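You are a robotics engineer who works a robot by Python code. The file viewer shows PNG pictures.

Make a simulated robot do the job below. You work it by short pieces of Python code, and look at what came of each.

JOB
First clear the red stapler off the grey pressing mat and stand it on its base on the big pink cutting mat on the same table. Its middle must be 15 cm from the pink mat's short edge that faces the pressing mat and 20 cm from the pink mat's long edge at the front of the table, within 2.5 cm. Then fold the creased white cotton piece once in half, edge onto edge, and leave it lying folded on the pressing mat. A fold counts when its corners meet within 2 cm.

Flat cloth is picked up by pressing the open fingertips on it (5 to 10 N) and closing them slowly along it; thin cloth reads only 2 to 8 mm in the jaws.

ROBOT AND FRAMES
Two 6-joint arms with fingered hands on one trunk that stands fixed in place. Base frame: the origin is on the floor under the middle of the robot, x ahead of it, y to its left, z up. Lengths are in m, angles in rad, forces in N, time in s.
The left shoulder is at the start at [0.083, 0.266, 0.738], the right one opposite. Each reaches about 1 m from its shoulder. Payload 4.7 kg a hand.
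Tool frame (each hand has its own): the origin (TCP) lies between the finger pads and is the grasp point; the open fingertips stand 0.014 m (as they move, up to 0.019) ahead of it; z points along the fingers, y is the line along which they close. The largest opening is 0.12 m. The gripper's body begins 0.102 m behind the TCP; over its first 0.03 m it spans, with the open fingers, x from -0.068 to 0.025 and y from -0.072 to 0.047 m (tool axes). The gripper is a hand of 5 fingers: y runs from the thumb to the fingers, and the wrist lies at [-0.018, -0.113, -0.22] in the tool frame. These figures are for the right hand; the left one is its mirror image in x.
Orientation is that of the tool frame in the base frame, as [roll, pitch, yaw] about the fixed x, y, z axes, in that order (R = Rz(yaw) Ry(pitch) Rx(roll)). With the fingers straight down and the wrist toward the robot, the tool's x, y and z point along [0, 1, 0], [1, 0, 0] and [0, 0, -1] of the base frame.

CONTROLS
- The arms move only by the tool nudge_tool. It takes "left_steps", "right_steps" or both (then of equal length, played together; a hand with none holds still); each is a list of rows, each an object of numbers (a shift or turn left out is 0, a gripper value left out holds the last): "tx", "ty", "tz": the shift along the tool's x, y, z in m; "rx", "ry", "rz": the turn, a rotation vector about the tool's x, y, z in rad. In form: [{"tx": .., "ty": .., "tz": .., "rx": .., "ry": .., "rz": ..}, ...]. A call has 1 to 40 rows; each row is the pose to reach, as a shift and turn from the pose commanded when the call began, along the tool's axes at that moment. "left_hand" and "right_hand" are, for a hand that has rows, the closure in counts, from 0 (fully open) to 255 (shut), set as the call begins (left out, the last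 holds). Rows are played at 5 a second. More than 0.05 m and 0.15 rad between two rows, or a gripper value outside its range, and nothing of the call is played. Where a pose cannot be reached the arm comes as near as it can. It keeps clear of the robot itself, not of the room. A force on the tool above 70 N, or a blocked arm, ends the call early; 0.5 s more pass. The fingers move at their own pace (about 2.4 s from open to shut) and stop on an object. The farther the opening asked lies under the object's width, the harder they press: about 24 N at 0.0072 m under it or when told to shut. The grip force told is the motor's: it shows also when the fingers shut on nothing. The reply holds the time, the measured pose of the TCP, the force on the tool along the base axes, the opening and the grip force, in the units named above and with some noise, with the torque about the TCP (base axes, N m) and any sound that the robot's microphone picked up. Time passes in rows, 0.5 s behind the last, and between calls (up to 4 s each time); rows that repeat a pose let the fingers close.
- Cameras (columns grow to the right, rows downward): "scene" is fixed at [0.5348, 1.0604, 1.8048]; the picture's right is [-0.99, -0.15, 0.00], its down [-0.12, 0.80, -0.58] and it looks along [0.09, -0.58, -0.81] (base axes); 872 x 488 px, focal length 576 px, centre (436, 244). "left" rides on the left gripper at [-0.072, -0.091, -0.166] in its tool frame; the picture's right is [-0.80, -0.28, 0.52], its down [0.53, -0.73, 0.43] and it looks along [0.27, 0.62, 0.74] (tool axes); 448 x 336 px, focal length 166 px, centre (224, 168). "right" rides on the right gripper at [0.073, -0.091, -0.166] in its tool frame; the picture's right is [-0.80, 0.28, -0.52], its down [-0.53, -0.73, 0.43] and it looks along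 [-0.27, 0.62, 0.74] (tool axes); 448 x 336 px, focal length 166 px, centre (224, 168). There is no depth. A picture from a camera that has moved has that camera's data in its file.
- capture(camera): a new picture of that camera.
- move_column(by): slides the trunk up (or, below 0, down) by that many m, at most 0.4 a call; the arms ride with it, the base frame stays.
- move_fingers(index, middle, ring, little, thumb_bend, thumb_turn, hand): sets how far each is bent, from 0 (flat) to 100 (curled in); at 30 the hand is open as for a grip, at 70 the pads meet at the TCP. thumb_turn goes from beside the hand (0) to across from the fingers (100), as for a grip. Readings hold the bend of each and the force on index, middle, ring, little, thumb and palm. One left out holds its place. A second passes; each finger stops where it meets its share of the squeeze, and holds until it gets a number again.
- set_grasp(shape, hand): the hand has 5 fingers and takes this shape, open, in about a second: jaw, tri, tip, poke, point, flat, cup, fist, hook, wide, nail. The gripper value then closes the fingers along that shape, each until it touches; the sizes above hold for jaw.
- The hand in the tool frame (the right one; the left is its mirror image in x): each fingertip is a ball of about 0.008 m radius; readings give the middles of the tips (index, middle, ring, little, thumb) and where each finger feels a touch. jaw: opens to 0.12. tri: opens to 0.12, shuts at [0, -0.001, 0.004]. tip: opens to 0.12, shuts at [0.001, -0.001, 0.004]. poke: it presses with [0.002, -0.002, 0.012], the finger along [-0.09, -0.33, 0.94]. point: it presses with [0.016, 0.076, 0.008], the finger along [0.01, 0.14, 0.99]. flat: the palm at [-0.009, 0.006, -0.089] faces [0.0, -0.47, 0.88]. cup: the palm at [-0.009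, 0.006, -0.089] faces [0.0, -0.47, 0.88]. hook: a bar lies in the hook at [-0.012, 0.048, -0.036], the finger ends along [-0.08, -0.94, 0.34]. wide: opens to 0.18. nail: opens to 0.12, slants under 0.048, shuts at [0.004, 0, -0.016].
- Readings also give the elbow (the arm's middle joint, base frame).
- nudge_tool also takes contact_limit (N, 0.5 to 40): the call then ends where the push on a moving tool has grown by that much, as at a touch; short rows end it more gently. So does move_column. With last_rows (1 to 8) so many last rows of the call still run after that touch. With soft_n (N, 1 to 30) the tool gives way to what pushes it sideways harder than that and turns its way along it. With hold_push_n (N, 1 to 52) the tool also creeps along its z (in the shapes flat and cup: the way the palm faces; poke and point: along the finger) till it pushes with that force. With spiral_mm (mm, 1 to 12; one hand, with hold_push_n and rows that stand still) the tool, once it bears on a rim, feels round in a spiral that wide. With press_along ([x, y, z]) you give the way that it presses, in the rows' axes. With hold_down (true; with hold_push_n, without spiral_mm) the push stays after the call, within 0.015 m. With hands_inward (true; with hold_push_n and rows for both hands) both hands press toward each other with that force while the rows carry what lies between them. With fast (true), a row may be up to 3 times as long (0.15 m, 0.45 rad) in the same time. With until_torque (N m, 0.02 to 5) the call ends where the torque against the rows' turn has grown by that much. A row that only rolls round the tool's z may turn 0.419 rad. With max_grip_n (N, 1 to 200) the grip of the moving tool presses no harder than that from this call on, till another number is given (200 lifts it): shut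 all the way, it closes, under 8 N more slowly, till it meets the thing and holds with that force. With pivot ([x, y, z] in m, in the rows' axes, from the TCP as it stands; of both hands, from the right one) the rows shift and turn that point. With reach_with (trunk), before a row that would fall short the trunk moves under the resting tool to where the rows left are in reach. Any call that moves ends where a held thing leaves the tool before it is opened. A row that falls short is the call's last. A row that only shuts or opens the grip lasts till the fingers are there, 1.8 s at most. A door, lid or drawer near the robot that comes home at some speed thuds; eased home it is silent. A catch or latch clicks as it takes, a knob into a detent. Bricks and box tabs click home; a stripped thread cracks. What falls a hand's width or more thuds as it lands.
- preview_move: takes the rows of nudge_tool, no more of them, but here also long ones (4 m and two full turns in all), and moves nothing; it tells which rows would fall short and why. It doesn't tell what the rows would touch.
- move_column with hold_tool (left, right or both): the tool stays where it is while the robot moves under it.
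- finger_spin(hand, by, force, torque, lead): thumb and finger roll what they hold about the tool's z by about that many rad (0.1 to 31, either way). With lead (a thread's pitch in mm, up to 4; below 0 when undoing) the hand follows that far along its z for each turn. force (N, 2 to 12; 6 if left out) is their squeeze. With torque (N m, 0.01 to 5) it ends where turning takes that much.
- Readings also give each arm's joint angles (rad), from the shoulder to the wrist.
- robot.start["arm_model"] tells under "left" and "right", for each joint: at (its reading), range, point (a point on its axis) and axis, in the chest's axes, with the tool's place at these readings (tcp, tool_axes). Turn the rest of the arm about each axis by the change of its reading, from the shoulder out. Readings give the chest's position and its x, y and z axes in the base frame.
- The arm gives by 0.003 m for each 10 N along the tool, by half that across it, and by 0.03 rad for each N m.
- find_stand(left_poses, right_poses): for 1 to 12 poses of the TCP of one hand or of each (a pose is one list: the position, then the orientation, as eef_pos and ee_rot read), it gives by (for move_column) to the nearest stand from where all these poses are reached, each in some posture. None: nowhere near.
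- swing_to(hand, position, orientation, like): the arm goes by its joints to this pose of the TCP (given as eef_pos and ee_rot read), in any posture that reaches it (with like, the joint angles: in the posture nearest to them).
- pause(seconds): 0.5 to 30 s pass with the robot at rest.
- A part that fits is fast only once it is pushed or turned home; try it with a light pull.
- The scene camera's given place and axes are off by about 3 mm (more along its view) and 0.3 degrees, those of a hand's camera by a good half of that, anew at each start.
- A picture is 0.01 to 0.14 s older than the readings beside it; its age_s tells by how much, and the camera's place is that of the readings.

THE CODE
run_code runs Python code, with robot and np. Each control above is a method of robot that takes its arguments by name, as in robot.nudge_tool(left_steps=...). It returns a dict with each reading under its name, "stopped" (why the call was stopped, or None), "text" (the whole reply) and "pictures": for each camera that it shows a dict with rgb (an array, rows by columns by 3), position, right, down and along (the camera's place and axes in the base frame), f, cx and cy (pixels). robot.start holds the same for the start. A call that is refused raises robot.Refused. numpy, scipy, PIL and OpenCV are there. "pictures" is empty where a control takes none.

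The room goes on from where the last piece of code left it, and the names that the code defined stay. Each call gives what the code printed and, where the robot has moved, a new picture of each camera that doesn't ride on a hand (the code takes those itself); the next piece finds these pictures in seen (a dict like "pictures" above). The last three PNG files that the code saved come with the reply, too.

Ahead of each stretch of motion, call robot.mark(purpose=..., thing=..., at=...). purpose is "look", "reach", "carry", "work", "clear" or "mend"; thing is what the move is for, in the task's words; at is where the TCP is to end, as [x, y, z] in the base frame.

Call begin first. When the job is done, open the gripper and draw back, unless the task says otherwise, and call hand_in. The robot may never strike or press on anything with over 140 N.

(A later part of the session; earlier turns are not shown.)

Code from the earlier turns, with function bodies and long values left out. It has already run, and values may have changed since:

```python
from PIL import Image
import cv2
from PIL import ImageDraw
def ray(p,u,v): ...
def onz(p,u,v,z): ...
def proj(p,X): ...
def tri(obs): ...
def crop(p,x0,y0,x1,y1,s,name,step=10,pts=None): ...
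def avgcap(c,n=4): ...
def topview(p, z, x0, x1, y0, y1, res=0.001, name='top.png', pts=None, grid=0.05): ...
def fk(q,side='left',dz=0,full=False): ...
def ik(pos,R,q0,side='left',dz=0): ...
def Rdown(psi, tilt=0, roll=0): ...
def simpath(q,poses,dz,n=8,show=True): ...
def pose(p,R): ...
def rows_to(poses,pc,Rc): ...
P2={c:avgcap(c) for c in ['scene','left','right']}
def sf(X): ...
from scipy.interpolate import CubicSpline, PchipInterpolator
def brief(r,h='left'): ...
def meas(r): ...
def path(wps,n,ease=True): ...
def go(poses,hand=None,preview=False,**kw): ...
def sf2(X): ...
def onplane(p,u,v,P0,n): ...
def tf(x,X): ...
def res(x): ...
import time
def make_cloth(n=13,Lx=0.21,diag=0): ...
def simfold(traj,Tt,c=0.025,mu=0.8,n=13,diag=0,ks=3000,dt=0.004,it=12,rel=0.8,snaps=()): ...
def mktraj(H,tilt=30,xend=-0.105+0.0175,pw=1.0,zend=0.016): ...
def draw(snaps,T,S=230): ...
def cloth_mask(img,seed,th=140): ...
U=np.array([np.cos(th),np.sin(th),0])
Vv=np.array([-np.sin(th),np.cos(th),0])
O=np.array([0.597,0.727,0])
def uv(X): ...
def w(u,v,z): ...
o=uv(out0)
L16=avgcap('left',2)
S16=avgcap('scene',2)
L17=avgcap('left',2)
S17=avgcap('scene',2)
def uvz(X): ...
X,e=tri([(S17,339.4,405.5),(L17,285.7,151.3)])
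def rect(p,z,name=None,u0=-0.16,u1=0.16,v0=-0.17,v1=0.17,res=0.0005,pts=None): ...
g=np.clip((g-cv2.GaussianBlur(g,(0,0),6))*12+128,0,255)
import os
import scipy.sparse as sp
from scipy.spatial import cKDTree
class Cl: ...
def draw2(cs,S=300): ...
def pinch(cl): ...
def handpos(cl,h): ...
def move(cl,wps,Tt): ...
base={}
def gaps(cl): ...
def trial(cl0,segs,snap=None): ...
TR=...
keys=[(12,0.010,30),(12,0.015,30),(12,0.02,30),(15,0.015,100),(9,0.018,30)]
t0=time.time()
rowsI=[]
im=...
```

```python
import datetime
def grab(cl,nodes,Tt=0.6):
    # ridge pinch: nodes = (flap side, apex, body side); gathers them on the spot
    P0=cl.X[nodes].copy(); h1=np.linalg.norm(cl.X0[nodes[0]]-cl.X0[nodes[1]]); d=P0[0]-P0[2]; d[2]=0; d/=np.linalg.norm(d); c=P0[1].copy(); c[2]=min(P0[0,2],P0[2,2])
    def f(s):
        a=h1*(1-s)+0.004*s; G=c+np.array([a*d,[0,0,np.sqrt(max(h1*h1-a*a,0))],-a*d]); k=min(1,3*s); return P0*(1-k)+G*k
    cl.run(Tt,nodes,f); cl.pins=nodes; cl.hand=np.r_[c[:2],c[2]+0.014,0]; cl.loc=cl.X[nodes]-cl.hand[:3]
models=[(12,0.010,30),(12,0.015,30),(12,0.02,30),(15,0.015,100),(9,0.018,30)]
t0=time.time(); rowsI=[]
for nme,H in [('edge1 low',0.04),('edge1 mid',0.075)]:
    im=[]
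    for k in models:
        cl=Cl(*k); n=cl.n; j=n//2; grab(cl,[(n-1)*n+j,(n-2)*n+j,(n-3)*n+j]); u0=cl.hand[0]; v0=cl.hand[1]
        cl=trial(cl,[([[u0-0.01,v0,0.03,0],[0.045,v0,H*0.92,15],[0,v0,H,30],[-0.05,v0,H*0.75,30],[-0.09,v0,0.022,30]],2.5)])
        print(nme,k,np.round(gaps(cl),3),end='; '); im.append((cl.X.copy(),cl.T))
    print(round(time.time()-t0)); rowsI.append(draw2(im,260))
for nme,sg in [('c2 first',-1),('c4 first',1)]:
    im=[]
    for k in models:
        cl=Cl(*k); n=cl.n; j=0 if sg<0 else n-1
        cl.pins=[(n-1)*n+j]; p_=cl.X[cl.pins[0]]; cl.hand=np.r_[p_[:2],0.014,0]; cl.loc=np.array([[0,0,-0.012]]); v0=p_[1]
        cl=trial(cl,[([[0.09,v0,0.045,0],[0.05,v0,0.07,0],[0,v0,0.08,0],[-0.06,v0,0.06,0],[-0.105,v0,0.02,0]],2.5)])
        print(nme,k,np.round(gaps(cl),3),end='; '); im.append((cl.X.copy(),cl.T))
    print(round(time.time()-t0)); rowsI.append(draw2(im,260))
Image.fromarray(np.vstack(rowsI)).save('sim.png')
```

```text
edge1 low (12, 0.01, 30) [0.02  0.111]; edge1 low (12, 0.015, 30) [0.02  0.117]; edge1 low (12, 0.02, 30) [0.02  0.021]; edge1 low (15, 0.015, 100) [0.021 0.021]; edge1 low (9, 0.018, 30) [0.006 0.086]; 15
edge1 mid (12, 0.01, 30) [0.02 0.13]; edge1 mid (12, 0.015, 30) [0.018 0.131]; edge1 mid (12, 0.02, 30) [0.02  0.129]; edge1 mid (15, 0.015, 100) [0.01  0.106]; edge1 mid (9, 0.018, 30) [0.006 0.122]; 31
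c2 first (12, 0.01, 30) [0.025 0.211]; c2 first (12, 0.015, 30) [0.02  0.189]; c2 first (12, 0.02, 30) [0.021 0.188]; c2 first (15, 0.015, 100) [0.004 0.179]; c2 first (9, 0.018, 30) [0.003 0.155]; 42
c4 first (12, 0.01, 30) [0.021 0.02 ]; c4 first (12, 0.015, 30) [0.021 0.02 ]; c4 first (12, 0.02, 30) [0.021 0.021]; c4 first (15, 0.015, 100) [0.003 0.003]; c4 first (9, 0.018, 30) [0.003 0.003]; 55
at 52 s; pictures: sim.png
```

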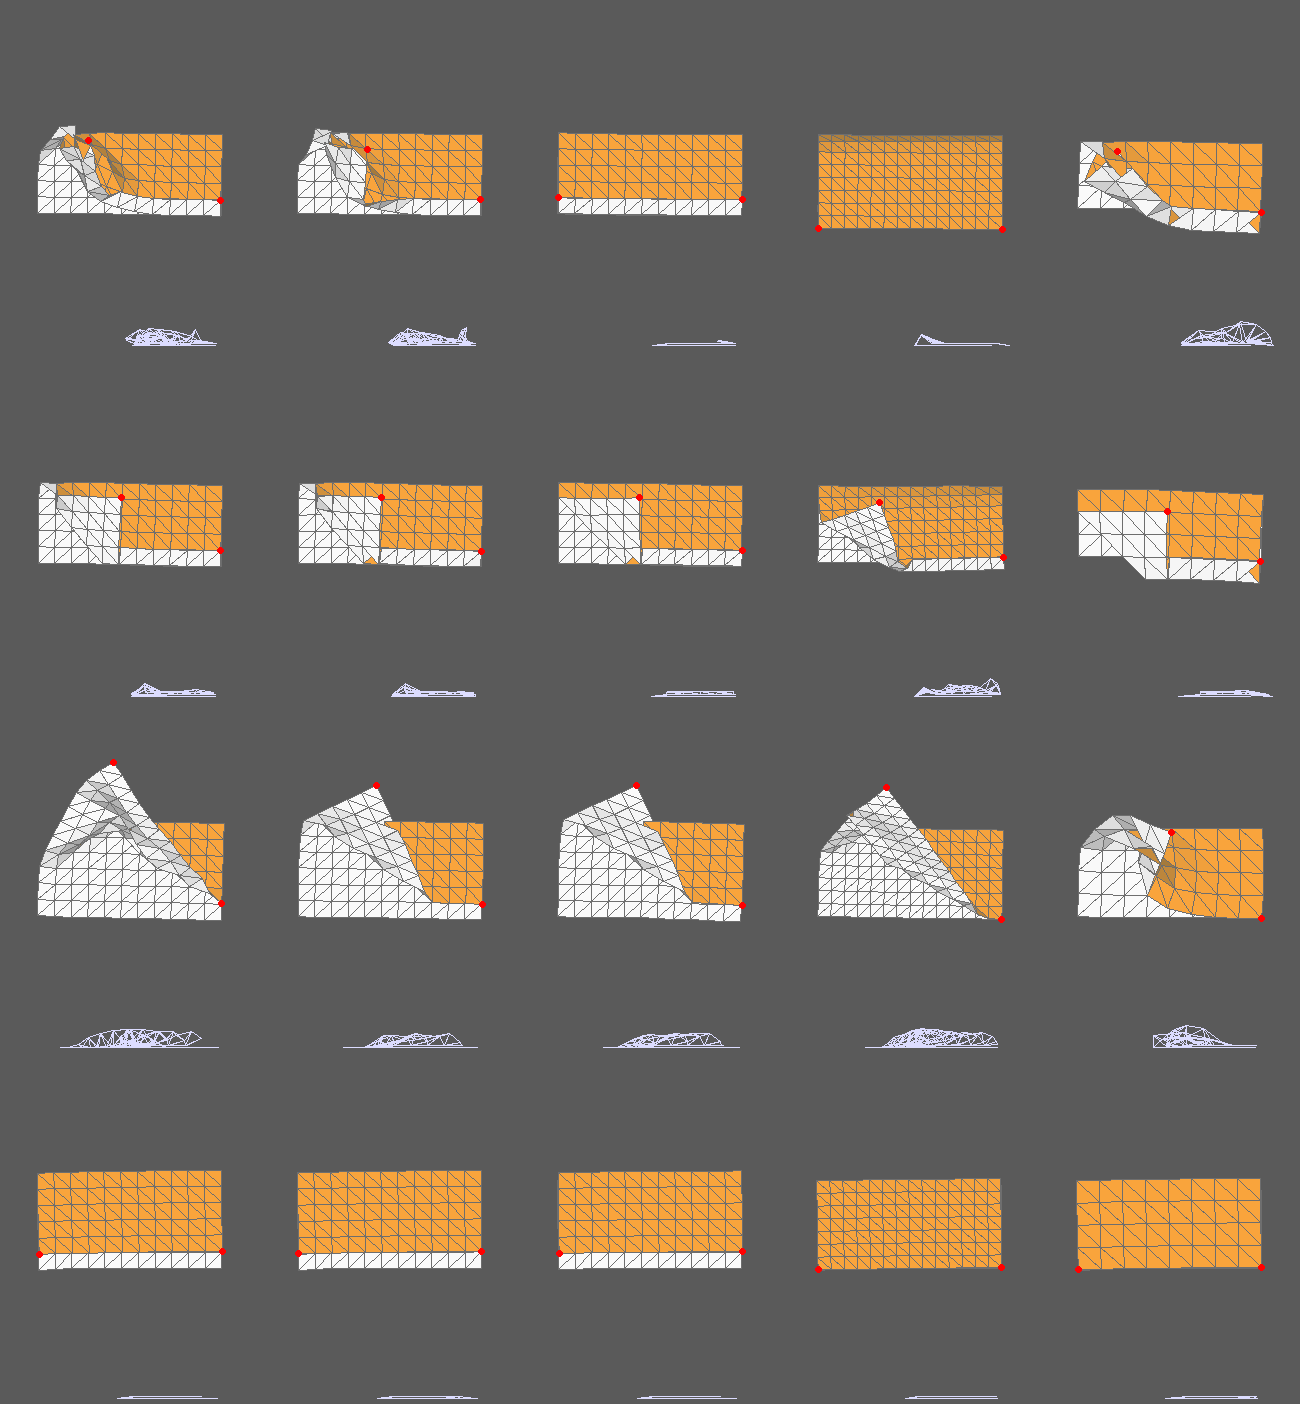

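```python
def handR(h):
    a=np.radians(h[3]); b=np.radians(h[4])
    return np.array([[np.cos(b),-np.sin(b),0],[np.sin(b),np.cos(b),0],[0,0,1]])@np.array([[np.cos(a),0,-np.sin(a)],[0,1,0],[np.sin(a),0,np.cos(a)]])
def handpos(cl,h): return h[:3]+cl.loc@handR(h).T
def move(cl,wps,Tt):
    W=np.vstack([cl.hand,wps]); d=np.r_[0,np.cumsum(np.linalg.norm(np.diff(W,axis=0)*[1,1,1,0.0005,0.0005],axis=1)+1e-6)]; g=PchipInterpolator(d/d[-1],W)
    tab=np.array([handpos(cl,g(0.25*x+0.75*(0.5-0.5*np.cos(np.pi*x)))) for x in np.linspace(0,1,201)])
    def f(s):
        x=s*200; i=min(int(x),199); return tab[i]+(tab[i+1]-tab[i])*(x-i)
    cl.run(Tt,cl.pins,f); cl.hand=W[-1].copy()
def grabc(cl,sg):
    n=cl.n; j=lambda k:(n-1-k if sg>0 else k); nodes=[(n-1-k)*n+j(k) for k in range(3)]
    P0=cl.X[nodes].copy(); h1=np.linalg.norm(cl.X0[nodes[0]]-cl.X0[nodes[1]]); d=P0[0]-P0[2]; d[2]=0; d/=np.linalg.norm(d); c=P0[1].copy(); c[2]=0
    def f(s):
        a=h1*(1-s)+0.007*s; G=c+np.array([a*d,[0,0,np.sqrt(max(h1*h1-a*a,0))],-a*d]); k=min(1,3*s); return P0*(1-k)+G*k
    cl.run(0.6,nodes,f); cl.pins=nodes; cl.hand=np.r_[c[:2],0.014,0,np.degrees(np.arctan2(d[1],d[0]))]; cl.loc=(cl.X[nodes]-cl.hand[:3])@handR(cl.hand)
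def cornerfold(cl,sg,H,yend,tilt,snap=None,back=0.012):
    grabc(cl,sg); h=cl.hand.copy(); tg=cl.corners()[2 if sg>0 else 0]; e=np.array([tg[0]+back+0.008,tg[1]-sg*back])
    wp=[]
    for s in [0.15,0.35,0.55,0.78,1.0]:
        a=np.pi*s; k=0.5-0.5*np.cos(a)
        wp.append([*(h[:2]+(e-h[:2])*k),0.014+0.006*s+(H-0.017)*np.sin(a),tilt*k,h[4]+(yend*sg-h[4])*k])
    return trial(cl,[(wp,2.5)],snap)
models=[dict(n=13,c=0.010,ks=40),dict(n=13,c=0.015,ks=40),dict(n=15,c=0.015,ks=100),dict(n=13,c=0.015,ks=40,diag=2),dict(n=13,c=0.015,ks=40,diag=0),dict(n=13,c=0.015,ks=6)]
t0=time.time(); rowsI=[]; keep={}
for H,ye,ti in [(0.08,-45,25),(0.05,-45,25),(0.08,45,0),(0.08,0,25)]:
    im=[]
    for i,k in enumerate(models):
        cl=cornerfold(Cl(**k),1,H,ye,ti); keep[(H,ye,ti,i)]=cl
        print(np.round(gaps(cl),3),end='; '); im.append((cl.X.copy(),cl.T))
    print((H,ye,ti),round(time.time()-t0)); rowsI.append(draw2(im,250))
Image.fromarray(np.vstack(rowsI)).save('sim.png')
```

```text
[0.208 0.053]; [0.211 0.068]; [0.21  0.056]; [0.142 0.06 ]; [0.211 0.04 ]; [0.198 0.065]; (0.08, -45, 25) 14
[0.073 0.081]; [0.111 0.034]; [0.19  0.072]; [0.217 0.028]; [0.214 0.065]; [0.073 0.072]; (0.05, -45, 25) 30
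[0.209 0.025]; [0.209 0.041]; [0.198 0.033]; [0.224 0.08 ]; [0.211 0.028]; [0.072 0.071]; (0.08, 45, 0) 47
[0.21  0.059]; [0.211 0.055]; [0.21  0.061]; [0.115 0.056]; [0.212 0.028]; [0.201 0.06 ]; (0.08, 0, 25) 64
at 52 s; pictures: sim.png
```

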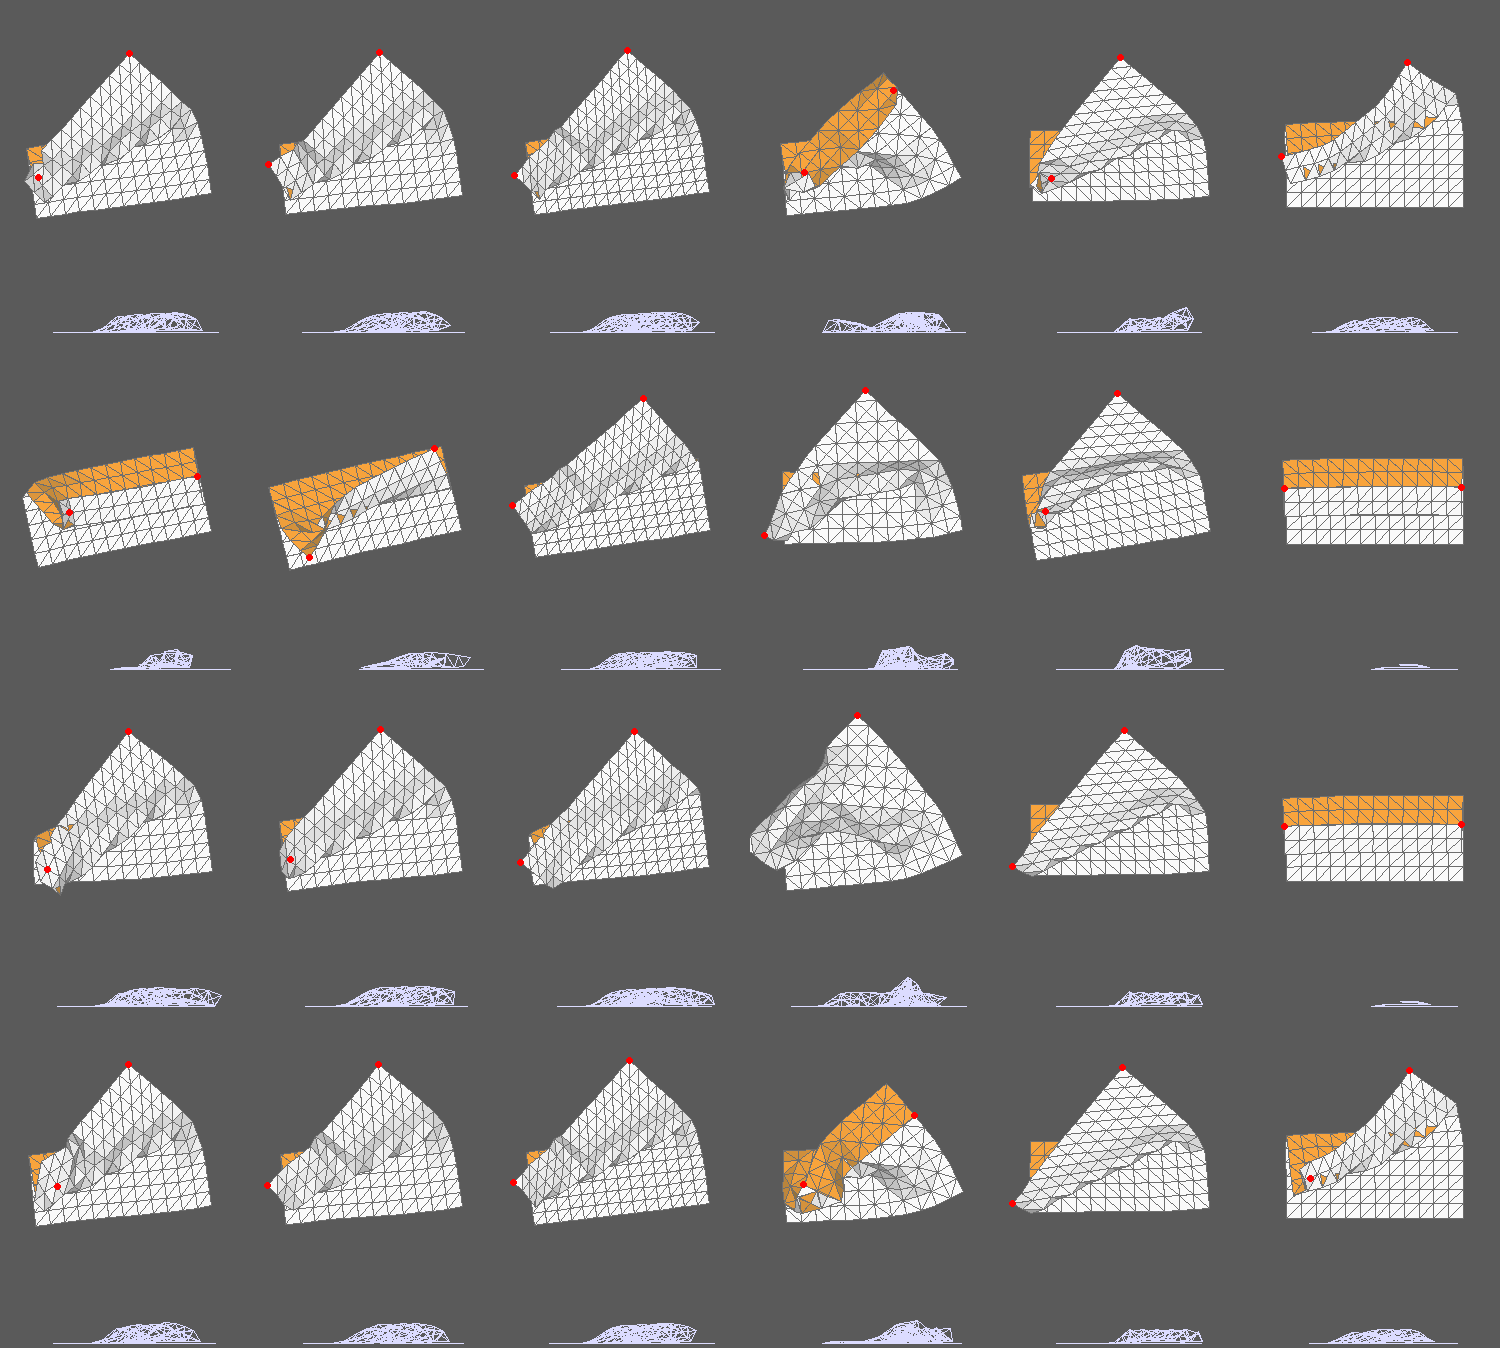

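```python
def grabe(cl,j,i0=0):
    n=cl.n; nodes=[(n-1-k-i0)*n+j for k in range(3)]
    P0=cl.X[nodes].copy(); h1=np.linalg.norm(cl.X0[nodes[0]]-cl.X0[nodes[1]]); d=P0[0]-P0[2]; d[2]=0; d/=np.linalg.norm(d); c=P0[1].copy(); c[2]=0
    def f(s):
        a=h1*(1-s)+0.004*s; G=c+np.array([a*d,[0,0,np.sqrt(max(h1*h1-a*a,0))],-a*d]); k=min(1,3*s); return P0*(1-k)+G*k
    cl.run(0.6,nodes,f); cl.pins=nodes; cl.hand=np.r_[c[:2],0.014,0,np.degrees(np.arctan2(d[1],d[0]))]; cl.loc=(cl.X[nodes]-cl.hand[:3])@handR(cl.hand)
def arc(cl,e,H,tilt,yend=None,snap=None,Tt=2.5):
    h=cl.hand.copy(); wp=[]; yend=h[4] if yend is None else yend
    for s in [0.15,0.35,0.55,0.78,1.0]:
        a=np.pi*s; k=0.5-0.5*np.cos(a)
        wp.append([*(h[:2]+(np.array(e)-h[:2])*k),0.014+0.006*s+(H-0.017)*np.sin(a),tilt*min(1,1.5*k),h[4]+(yend-h[4])*k])
    return trial(cl,[(wp,Tt)],snap)
def edgefold(cl,frac,H,tilt,snap=None):
    j=int(round(frac*(cl.n-1))); grabe(cl,j); ue=cl.X[j,0]+2*cl.h-0.008
    return arc(cl,[ue,cl.hand[1]],H,tilt,snap=snap)
t0=time.time(); rowsI=[]
for fr,H,ti in [(0.5,0.04,30),(0.7,0.04,30),(0.92,0.04,30),(0.92,0.075,30)]:
    im=[]
    for i,k in enumerate(models):
        cl=edgefold(Cl(**k),fr,H,ti)
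        print(np.round(gaps(cl),3),end='; '); im.append((cl.X.copy(),cl.T))
    print((fr,H,ti),round(time.time()-t0)); rowsI.append(draw2(im,250))
Image.fromarray(np.vstack(rowsI)).save('sim.png')
```

```text
[0.037 0.128]; [0.036 0.127]; [0.032 0.126]; [0.037 0.037]; [0.127 0.036]; [0.037 0.157]; (0.5, 0.04, 30) 13
[0.037 0.078]; [0.036 0.037]; [0.063 0.063]; [0.074 0.037]; [0.161 0.037]; [0.074 0.036]; (0.7, 0.04, 30) 25
[0.038 0.036]; [0.074 0.074]; [0.063 0.063]; [0.168 0.038]; [0.198 0.034]; [0.112 0.07 ]; (0.92, 0.04, 30) 37
[0.11 0.07]; [0.073 0.074]; [0.063 0.063]; [0.146 0.038]; [0.201 0.028]; [0.112 0.072]; (0.92, 0.075, 30) 48
at 52 s; pictures: sim.png
```

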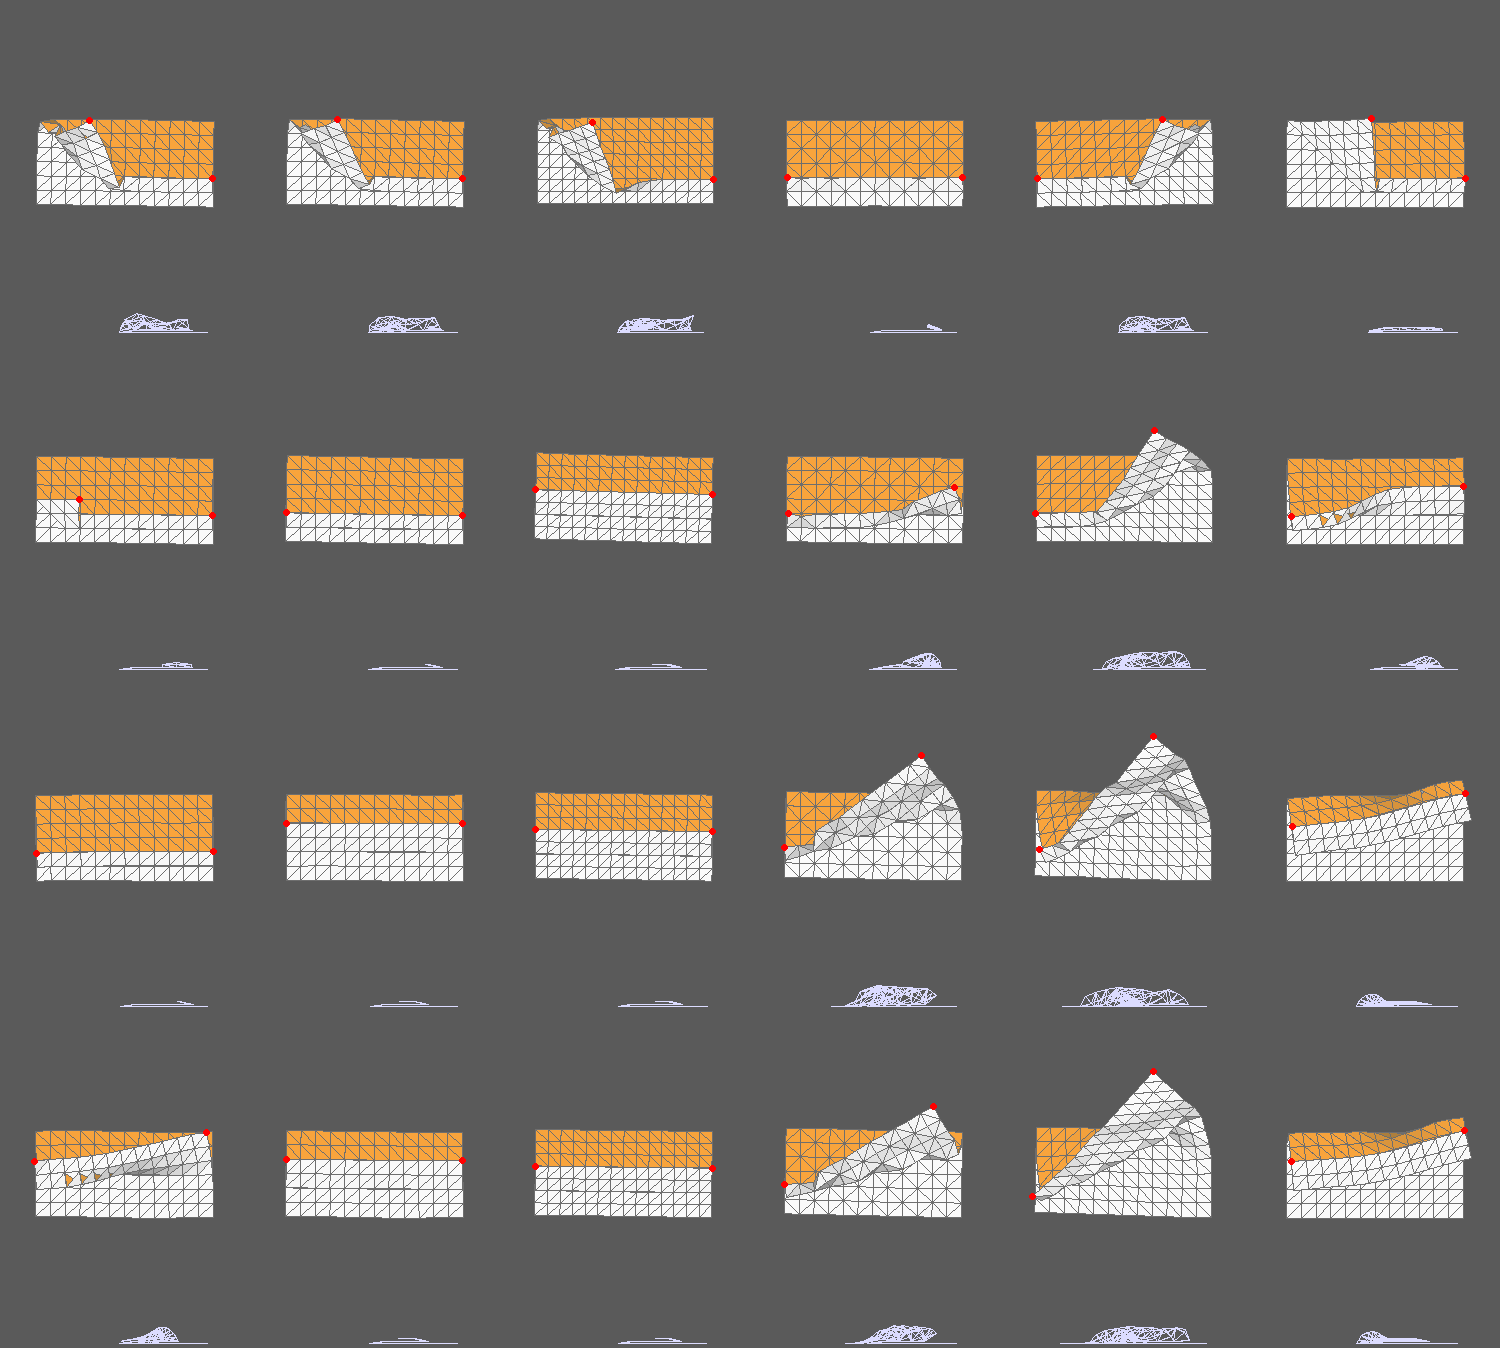

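```python
def Cl2(kd=1.0,**k):
    cl=Cl(**k); d=np.abs(cl.X0[cl.E[:,0]]-cl.X0[cl.E[:,1]]); cl.kvec=np.where((d[:,0]>1e-6)&(d[:,1]>1e-6),kd,1.0)
    cl.Dt=sp.csr_matrix(cl.D.T@sp.diags(cl.kvec)); return cl
models=[dict(n=13,c=0.010,ks=40),dict(n=13,c=0.016,ks=40),dict(n=17,c=0.014,ks=40),dict(n=13,c=0.015,ks=40,diag=2),dict(n=13,c=0.015,ks=40,kd=0.02),dict(n=13,c=0.015,ks=6)]
def tentfold(cl,frac,H,drag,snap=None):
    j=int(round(frac*(cl.n-1))); grabe(cl,j,(cl.n-1)//2-1); u0,v0=cl.hand[:2]
    return trial(cl,[([[u0,v0,H,0,0]],1.5),([[u0+0.35*drag,v0,H*0.85,0,0],[u0+0.7*drag,v0,H*0.45,0,0],[u0+drag,v0,0.02,0,0]],2)],snap)
t0=time.time(); rowsI=[]
for fr,H,dr in [(0.5,0.125,0.15),(0.5,0.17,0.2)]:
    im=[];im0=[]
    for i,k in enumerate(models):
        sn=[]; cl=tentfold(Cl2(**k),fr,H,dr,sn)
        print(np.round(gaps(cl),3),end='; '); im.append((cl.X-[cl.X[:,0].mean(),0,0],cl.T)); im0.append(sn[0])
    print((fr,H,dr),round(time.time()-t0)); rowsI.append(draw2(im0,250)); rowsI.append(draw2(im,250))
Image.fromarray(np.vstack(rowsI)).save('sim.png')
```

```text
[0.015 0.044]; [0.031 0.005]; [0.024 0.043]; [0.02  0.051]; [0.132 0.101]; [0.074 0.098]; (0.5, 0.125, 0.15) 20
[0.018 0.043]; [0.015 0.056]; [0.055 0.012]; [0.011 0.017]; [0.041 0.015]; [0.005 0.016]; (0.5, 0.17, 0.2) 39
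at 52 s; pictures: sim.png
```

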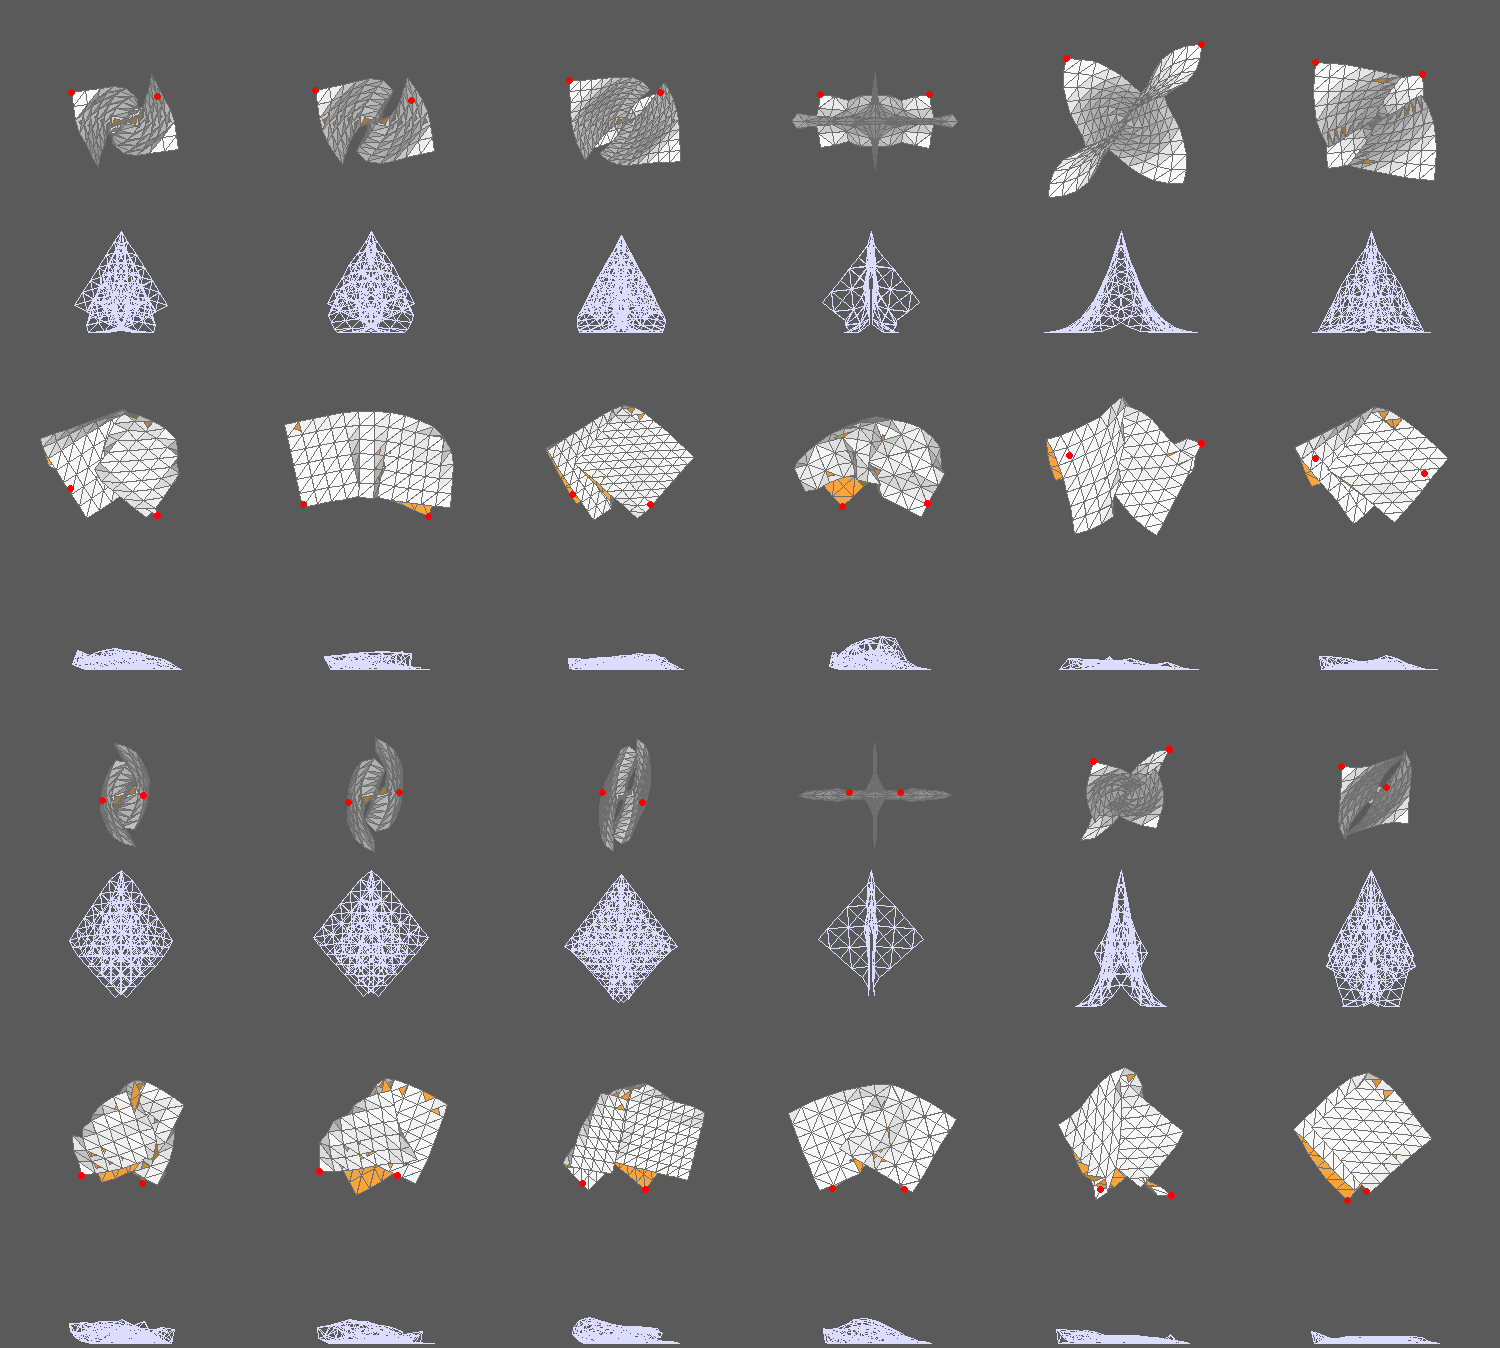

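```python
def grabs(cl,j):
    n=cl.n; nodes=[(n-1)*n+j,(n-2)*n+j]; P0=cl.X[nodes].copy(); h1=cl.h
    def f(s):
        a=s*np.pi/2; return np.array([P0[1]+[h1*np.cos(a),0,h1*np.sin(a)],P0[1]])
    cl.run(0.5,nodes,f); cl.pins=nodes; cl.hand=np.r_[P0[1,:2],0.014,0,0]; cl.loc=(cl.X[nodes]-cl.hand[:3])
def singlefold(cl,frac,H,tilt,snap=None):
    j=int(round(frac*(cl.n-1))); grabs(cl,j); ue=cl.X[j,0]+cl.h-0.014*np.sin(np.radians(tilt))-0.003
    return arc(cl,[ue,cl.hand[1]],H,tilt,snap=snap)
t0=time.time(); rowsI=[]
for fr,H,ti in [(0.5,0.035,30),(0.5,0.075,30),(0.67,0.035,30),(0.67,0.075,30)]:
    im=[]
    for i,k in enumerate(models):
        cl=singlefold(Cl2(**k),fr,H,ti)
        print(np.round(gaps(cl),3),end='; '); im.append((cl.X.copy(),cl.T))
    print((fr,H,ti),round(time.time()-t0)); rowsI.append(draw2(im,250))
Image.fromarray(np.vstack(rowsI)).save('sim.png')
for k,b in base.items():
    cl=b.copy(); cl.run(1.0); n=cl.n; print(k,'edge z mm',np.round(cl.X[-n:,2]*1000),'u',np.round(cl.X[-n:,0]*1000))
```

```text
[0.003 0.085]; [0.003 0.003]; [0.003 0.003]; [0.003 0.003]; [0.019 0.099]; [0.004 0.132]; (0.5, 0.035, 30) 21
[0.003 0.157]; [0.003 0.131]; [0.003 0.145]; [0.003 0.003]; [0.006 0.101]; [0.004 0.131]; (0.5, 0.075, 30) 41
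[0.003 0.028]; [0.003 0.003]; [0.003 0.003]; [0.003 0.003]; [0.037 0.076]; [0.073 0.112]; (0.67, 0.035, 30) 60
[0.003 0.105]; [0.003 0.104]; [0.003 0.098]; [0.131 0.078]; [0.038 0.081]; [0.003 0.104]; (0.67, 0.075, 30) 78
(12, 0.01, 30) edge z mm [ 0.  0.  0.  0.  0.  0. -0.  4. -0.  0.  0.  0.] u [122. 118. 114. 109. 105.  87.  91. 103. 104. 107. 111. 115.]
(12, 0.015, 30) edge z mm [0. 0. 0. 0. 1. 0. 0. 1. 0. 0. 0. 0.] u [122. 122. 122. 119. 114. 101.  98. 110. 118. 123. 126. 129.]
(12, 0.015, 150) edge z mm [ 0.  0.  0.  0. -0.  0.  0.  1.  0.  0.  0. -0.] u [132. 128. 123. 117. 111. 103.  88.  73.  75.  80.  85.  90.]
(12, 0.02, 30) edge z mm [ 0. -0.  0.  0. -0. -0.  0.  0. -0.  0.  0.  0.] u [121. 121. 122. 122. 123. 123. 124. 125. 126. 126. 127. 128.]
(15, 0.01, 100) edge z mm [ 0.  0.  0.  0.  1. -0. 11.  2. -0.  5.  0.  0.  0.  0.  0.] u [120. 115. 110. 104.  98.  89.  96.  87.  89.  94.  95.  98. 101. 105. 108.]
(15, 0.015, 100) edge z mm [0. 0. 0. 0. 0. 0. 0. 0. 0. 0. 0. 0. 0. 0. 0.] u [120. 120. 120. 120. 120. 120. 120. 120. 120. 120. 121. 121. 121. 121. 121.]
(9, 0.012, 30) edge z mm [0. 0. 0. 2. 0. 5. 0. 0. 0.] u [121. 119. 113. 106.  87. 105. 114. 120. 126.]
(9, 0.018, 30) edge z mm [ 0.  0.  2. 14.  0.  0.  0.  0.  0.] u [121. 120. 119. 115.  99. 109. 116. 120. 124.]
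at 52 s; pictures: sim.png
```

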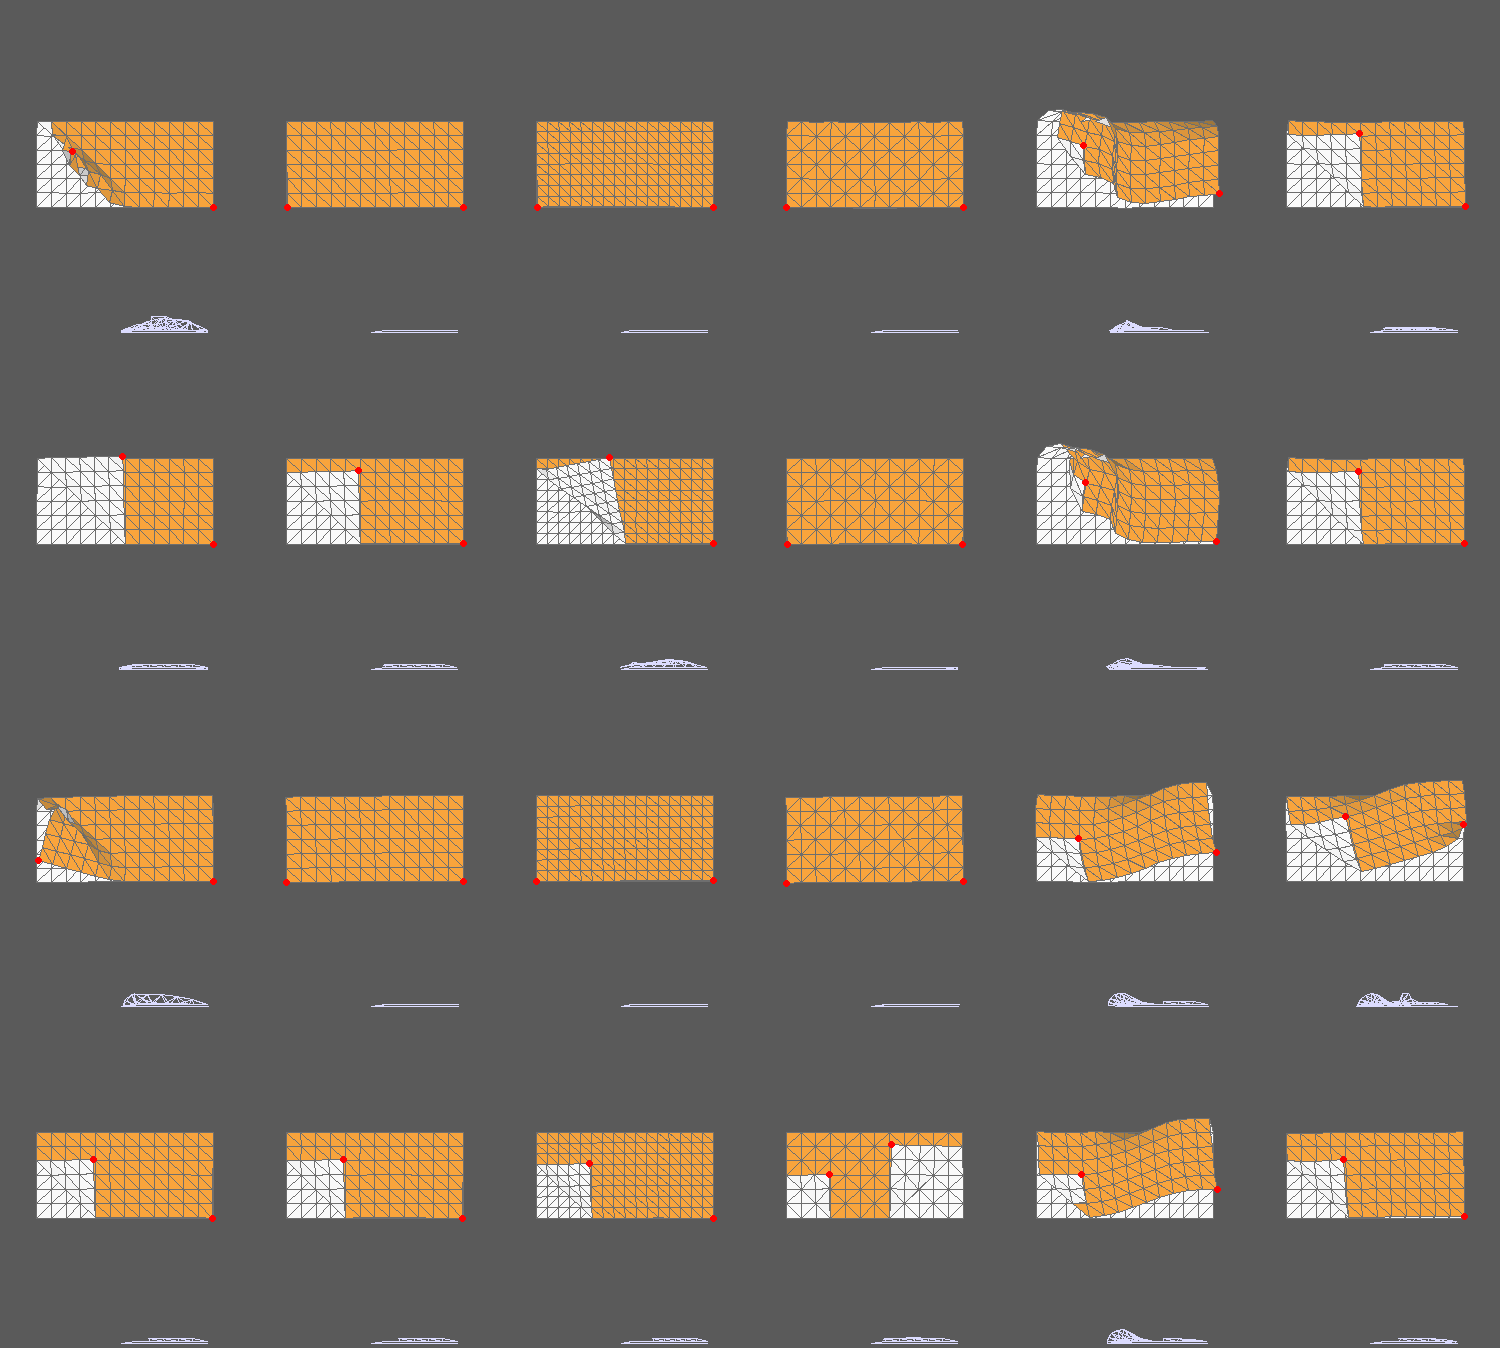

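```python
def Rtilt(th,psi=43,lean=0): return Rdown(psi,-th,lean)   # th>0: fingers point away from the robot
print(Rtilt(15)[:,2]@U)
r=go(path([(w(0.048,0,0.904),Rtilt(7)),(w(0.02,0,0.898),Rtilt(15))],9)); brief(r)
L18=avgcap('left',2); crop(L18,130,80,448,336,4,'a.png',10)
S18=avgcap('scene',2); crop(S18,320,300,560,488,5,'b.png',10)
```

```text
0.25881904510252074
t 54.0 stopped None
   eef_pos [0.6122, 0.7401, 0.8967]
   ee_rot [2.887, 0.002, 2.329]
   ft_force [0.7, 0.2, -0.7]
   wrist_torque [-0.03, -0.03, 0.03]
   opening 0.0001
   finger_force 24.0
   bend [69.0, 72.0, 71.0, 71.0, 70.0, 100.0]
   finger forces [0.0, 0.0, 0.0, 0.0, 0.0, 0.0]
   fingertips [[-0.0063, 0.0128, 0.0031], [0.0132, -0.001, 0.0035], [0.0317, 0.0035, 0.0], [0.051, 0.006, -0.0149], [-0.0022, -0.0028, 0.0032]]
   joint angles [0.209, 1.258, 0.0, 1.712, 0.557, -1.274, 0.983]
  > left joints allow a turn about the tool's z of: [2.618, -1.047]
at 54 s; pictures: scene, a.png, b.png
```

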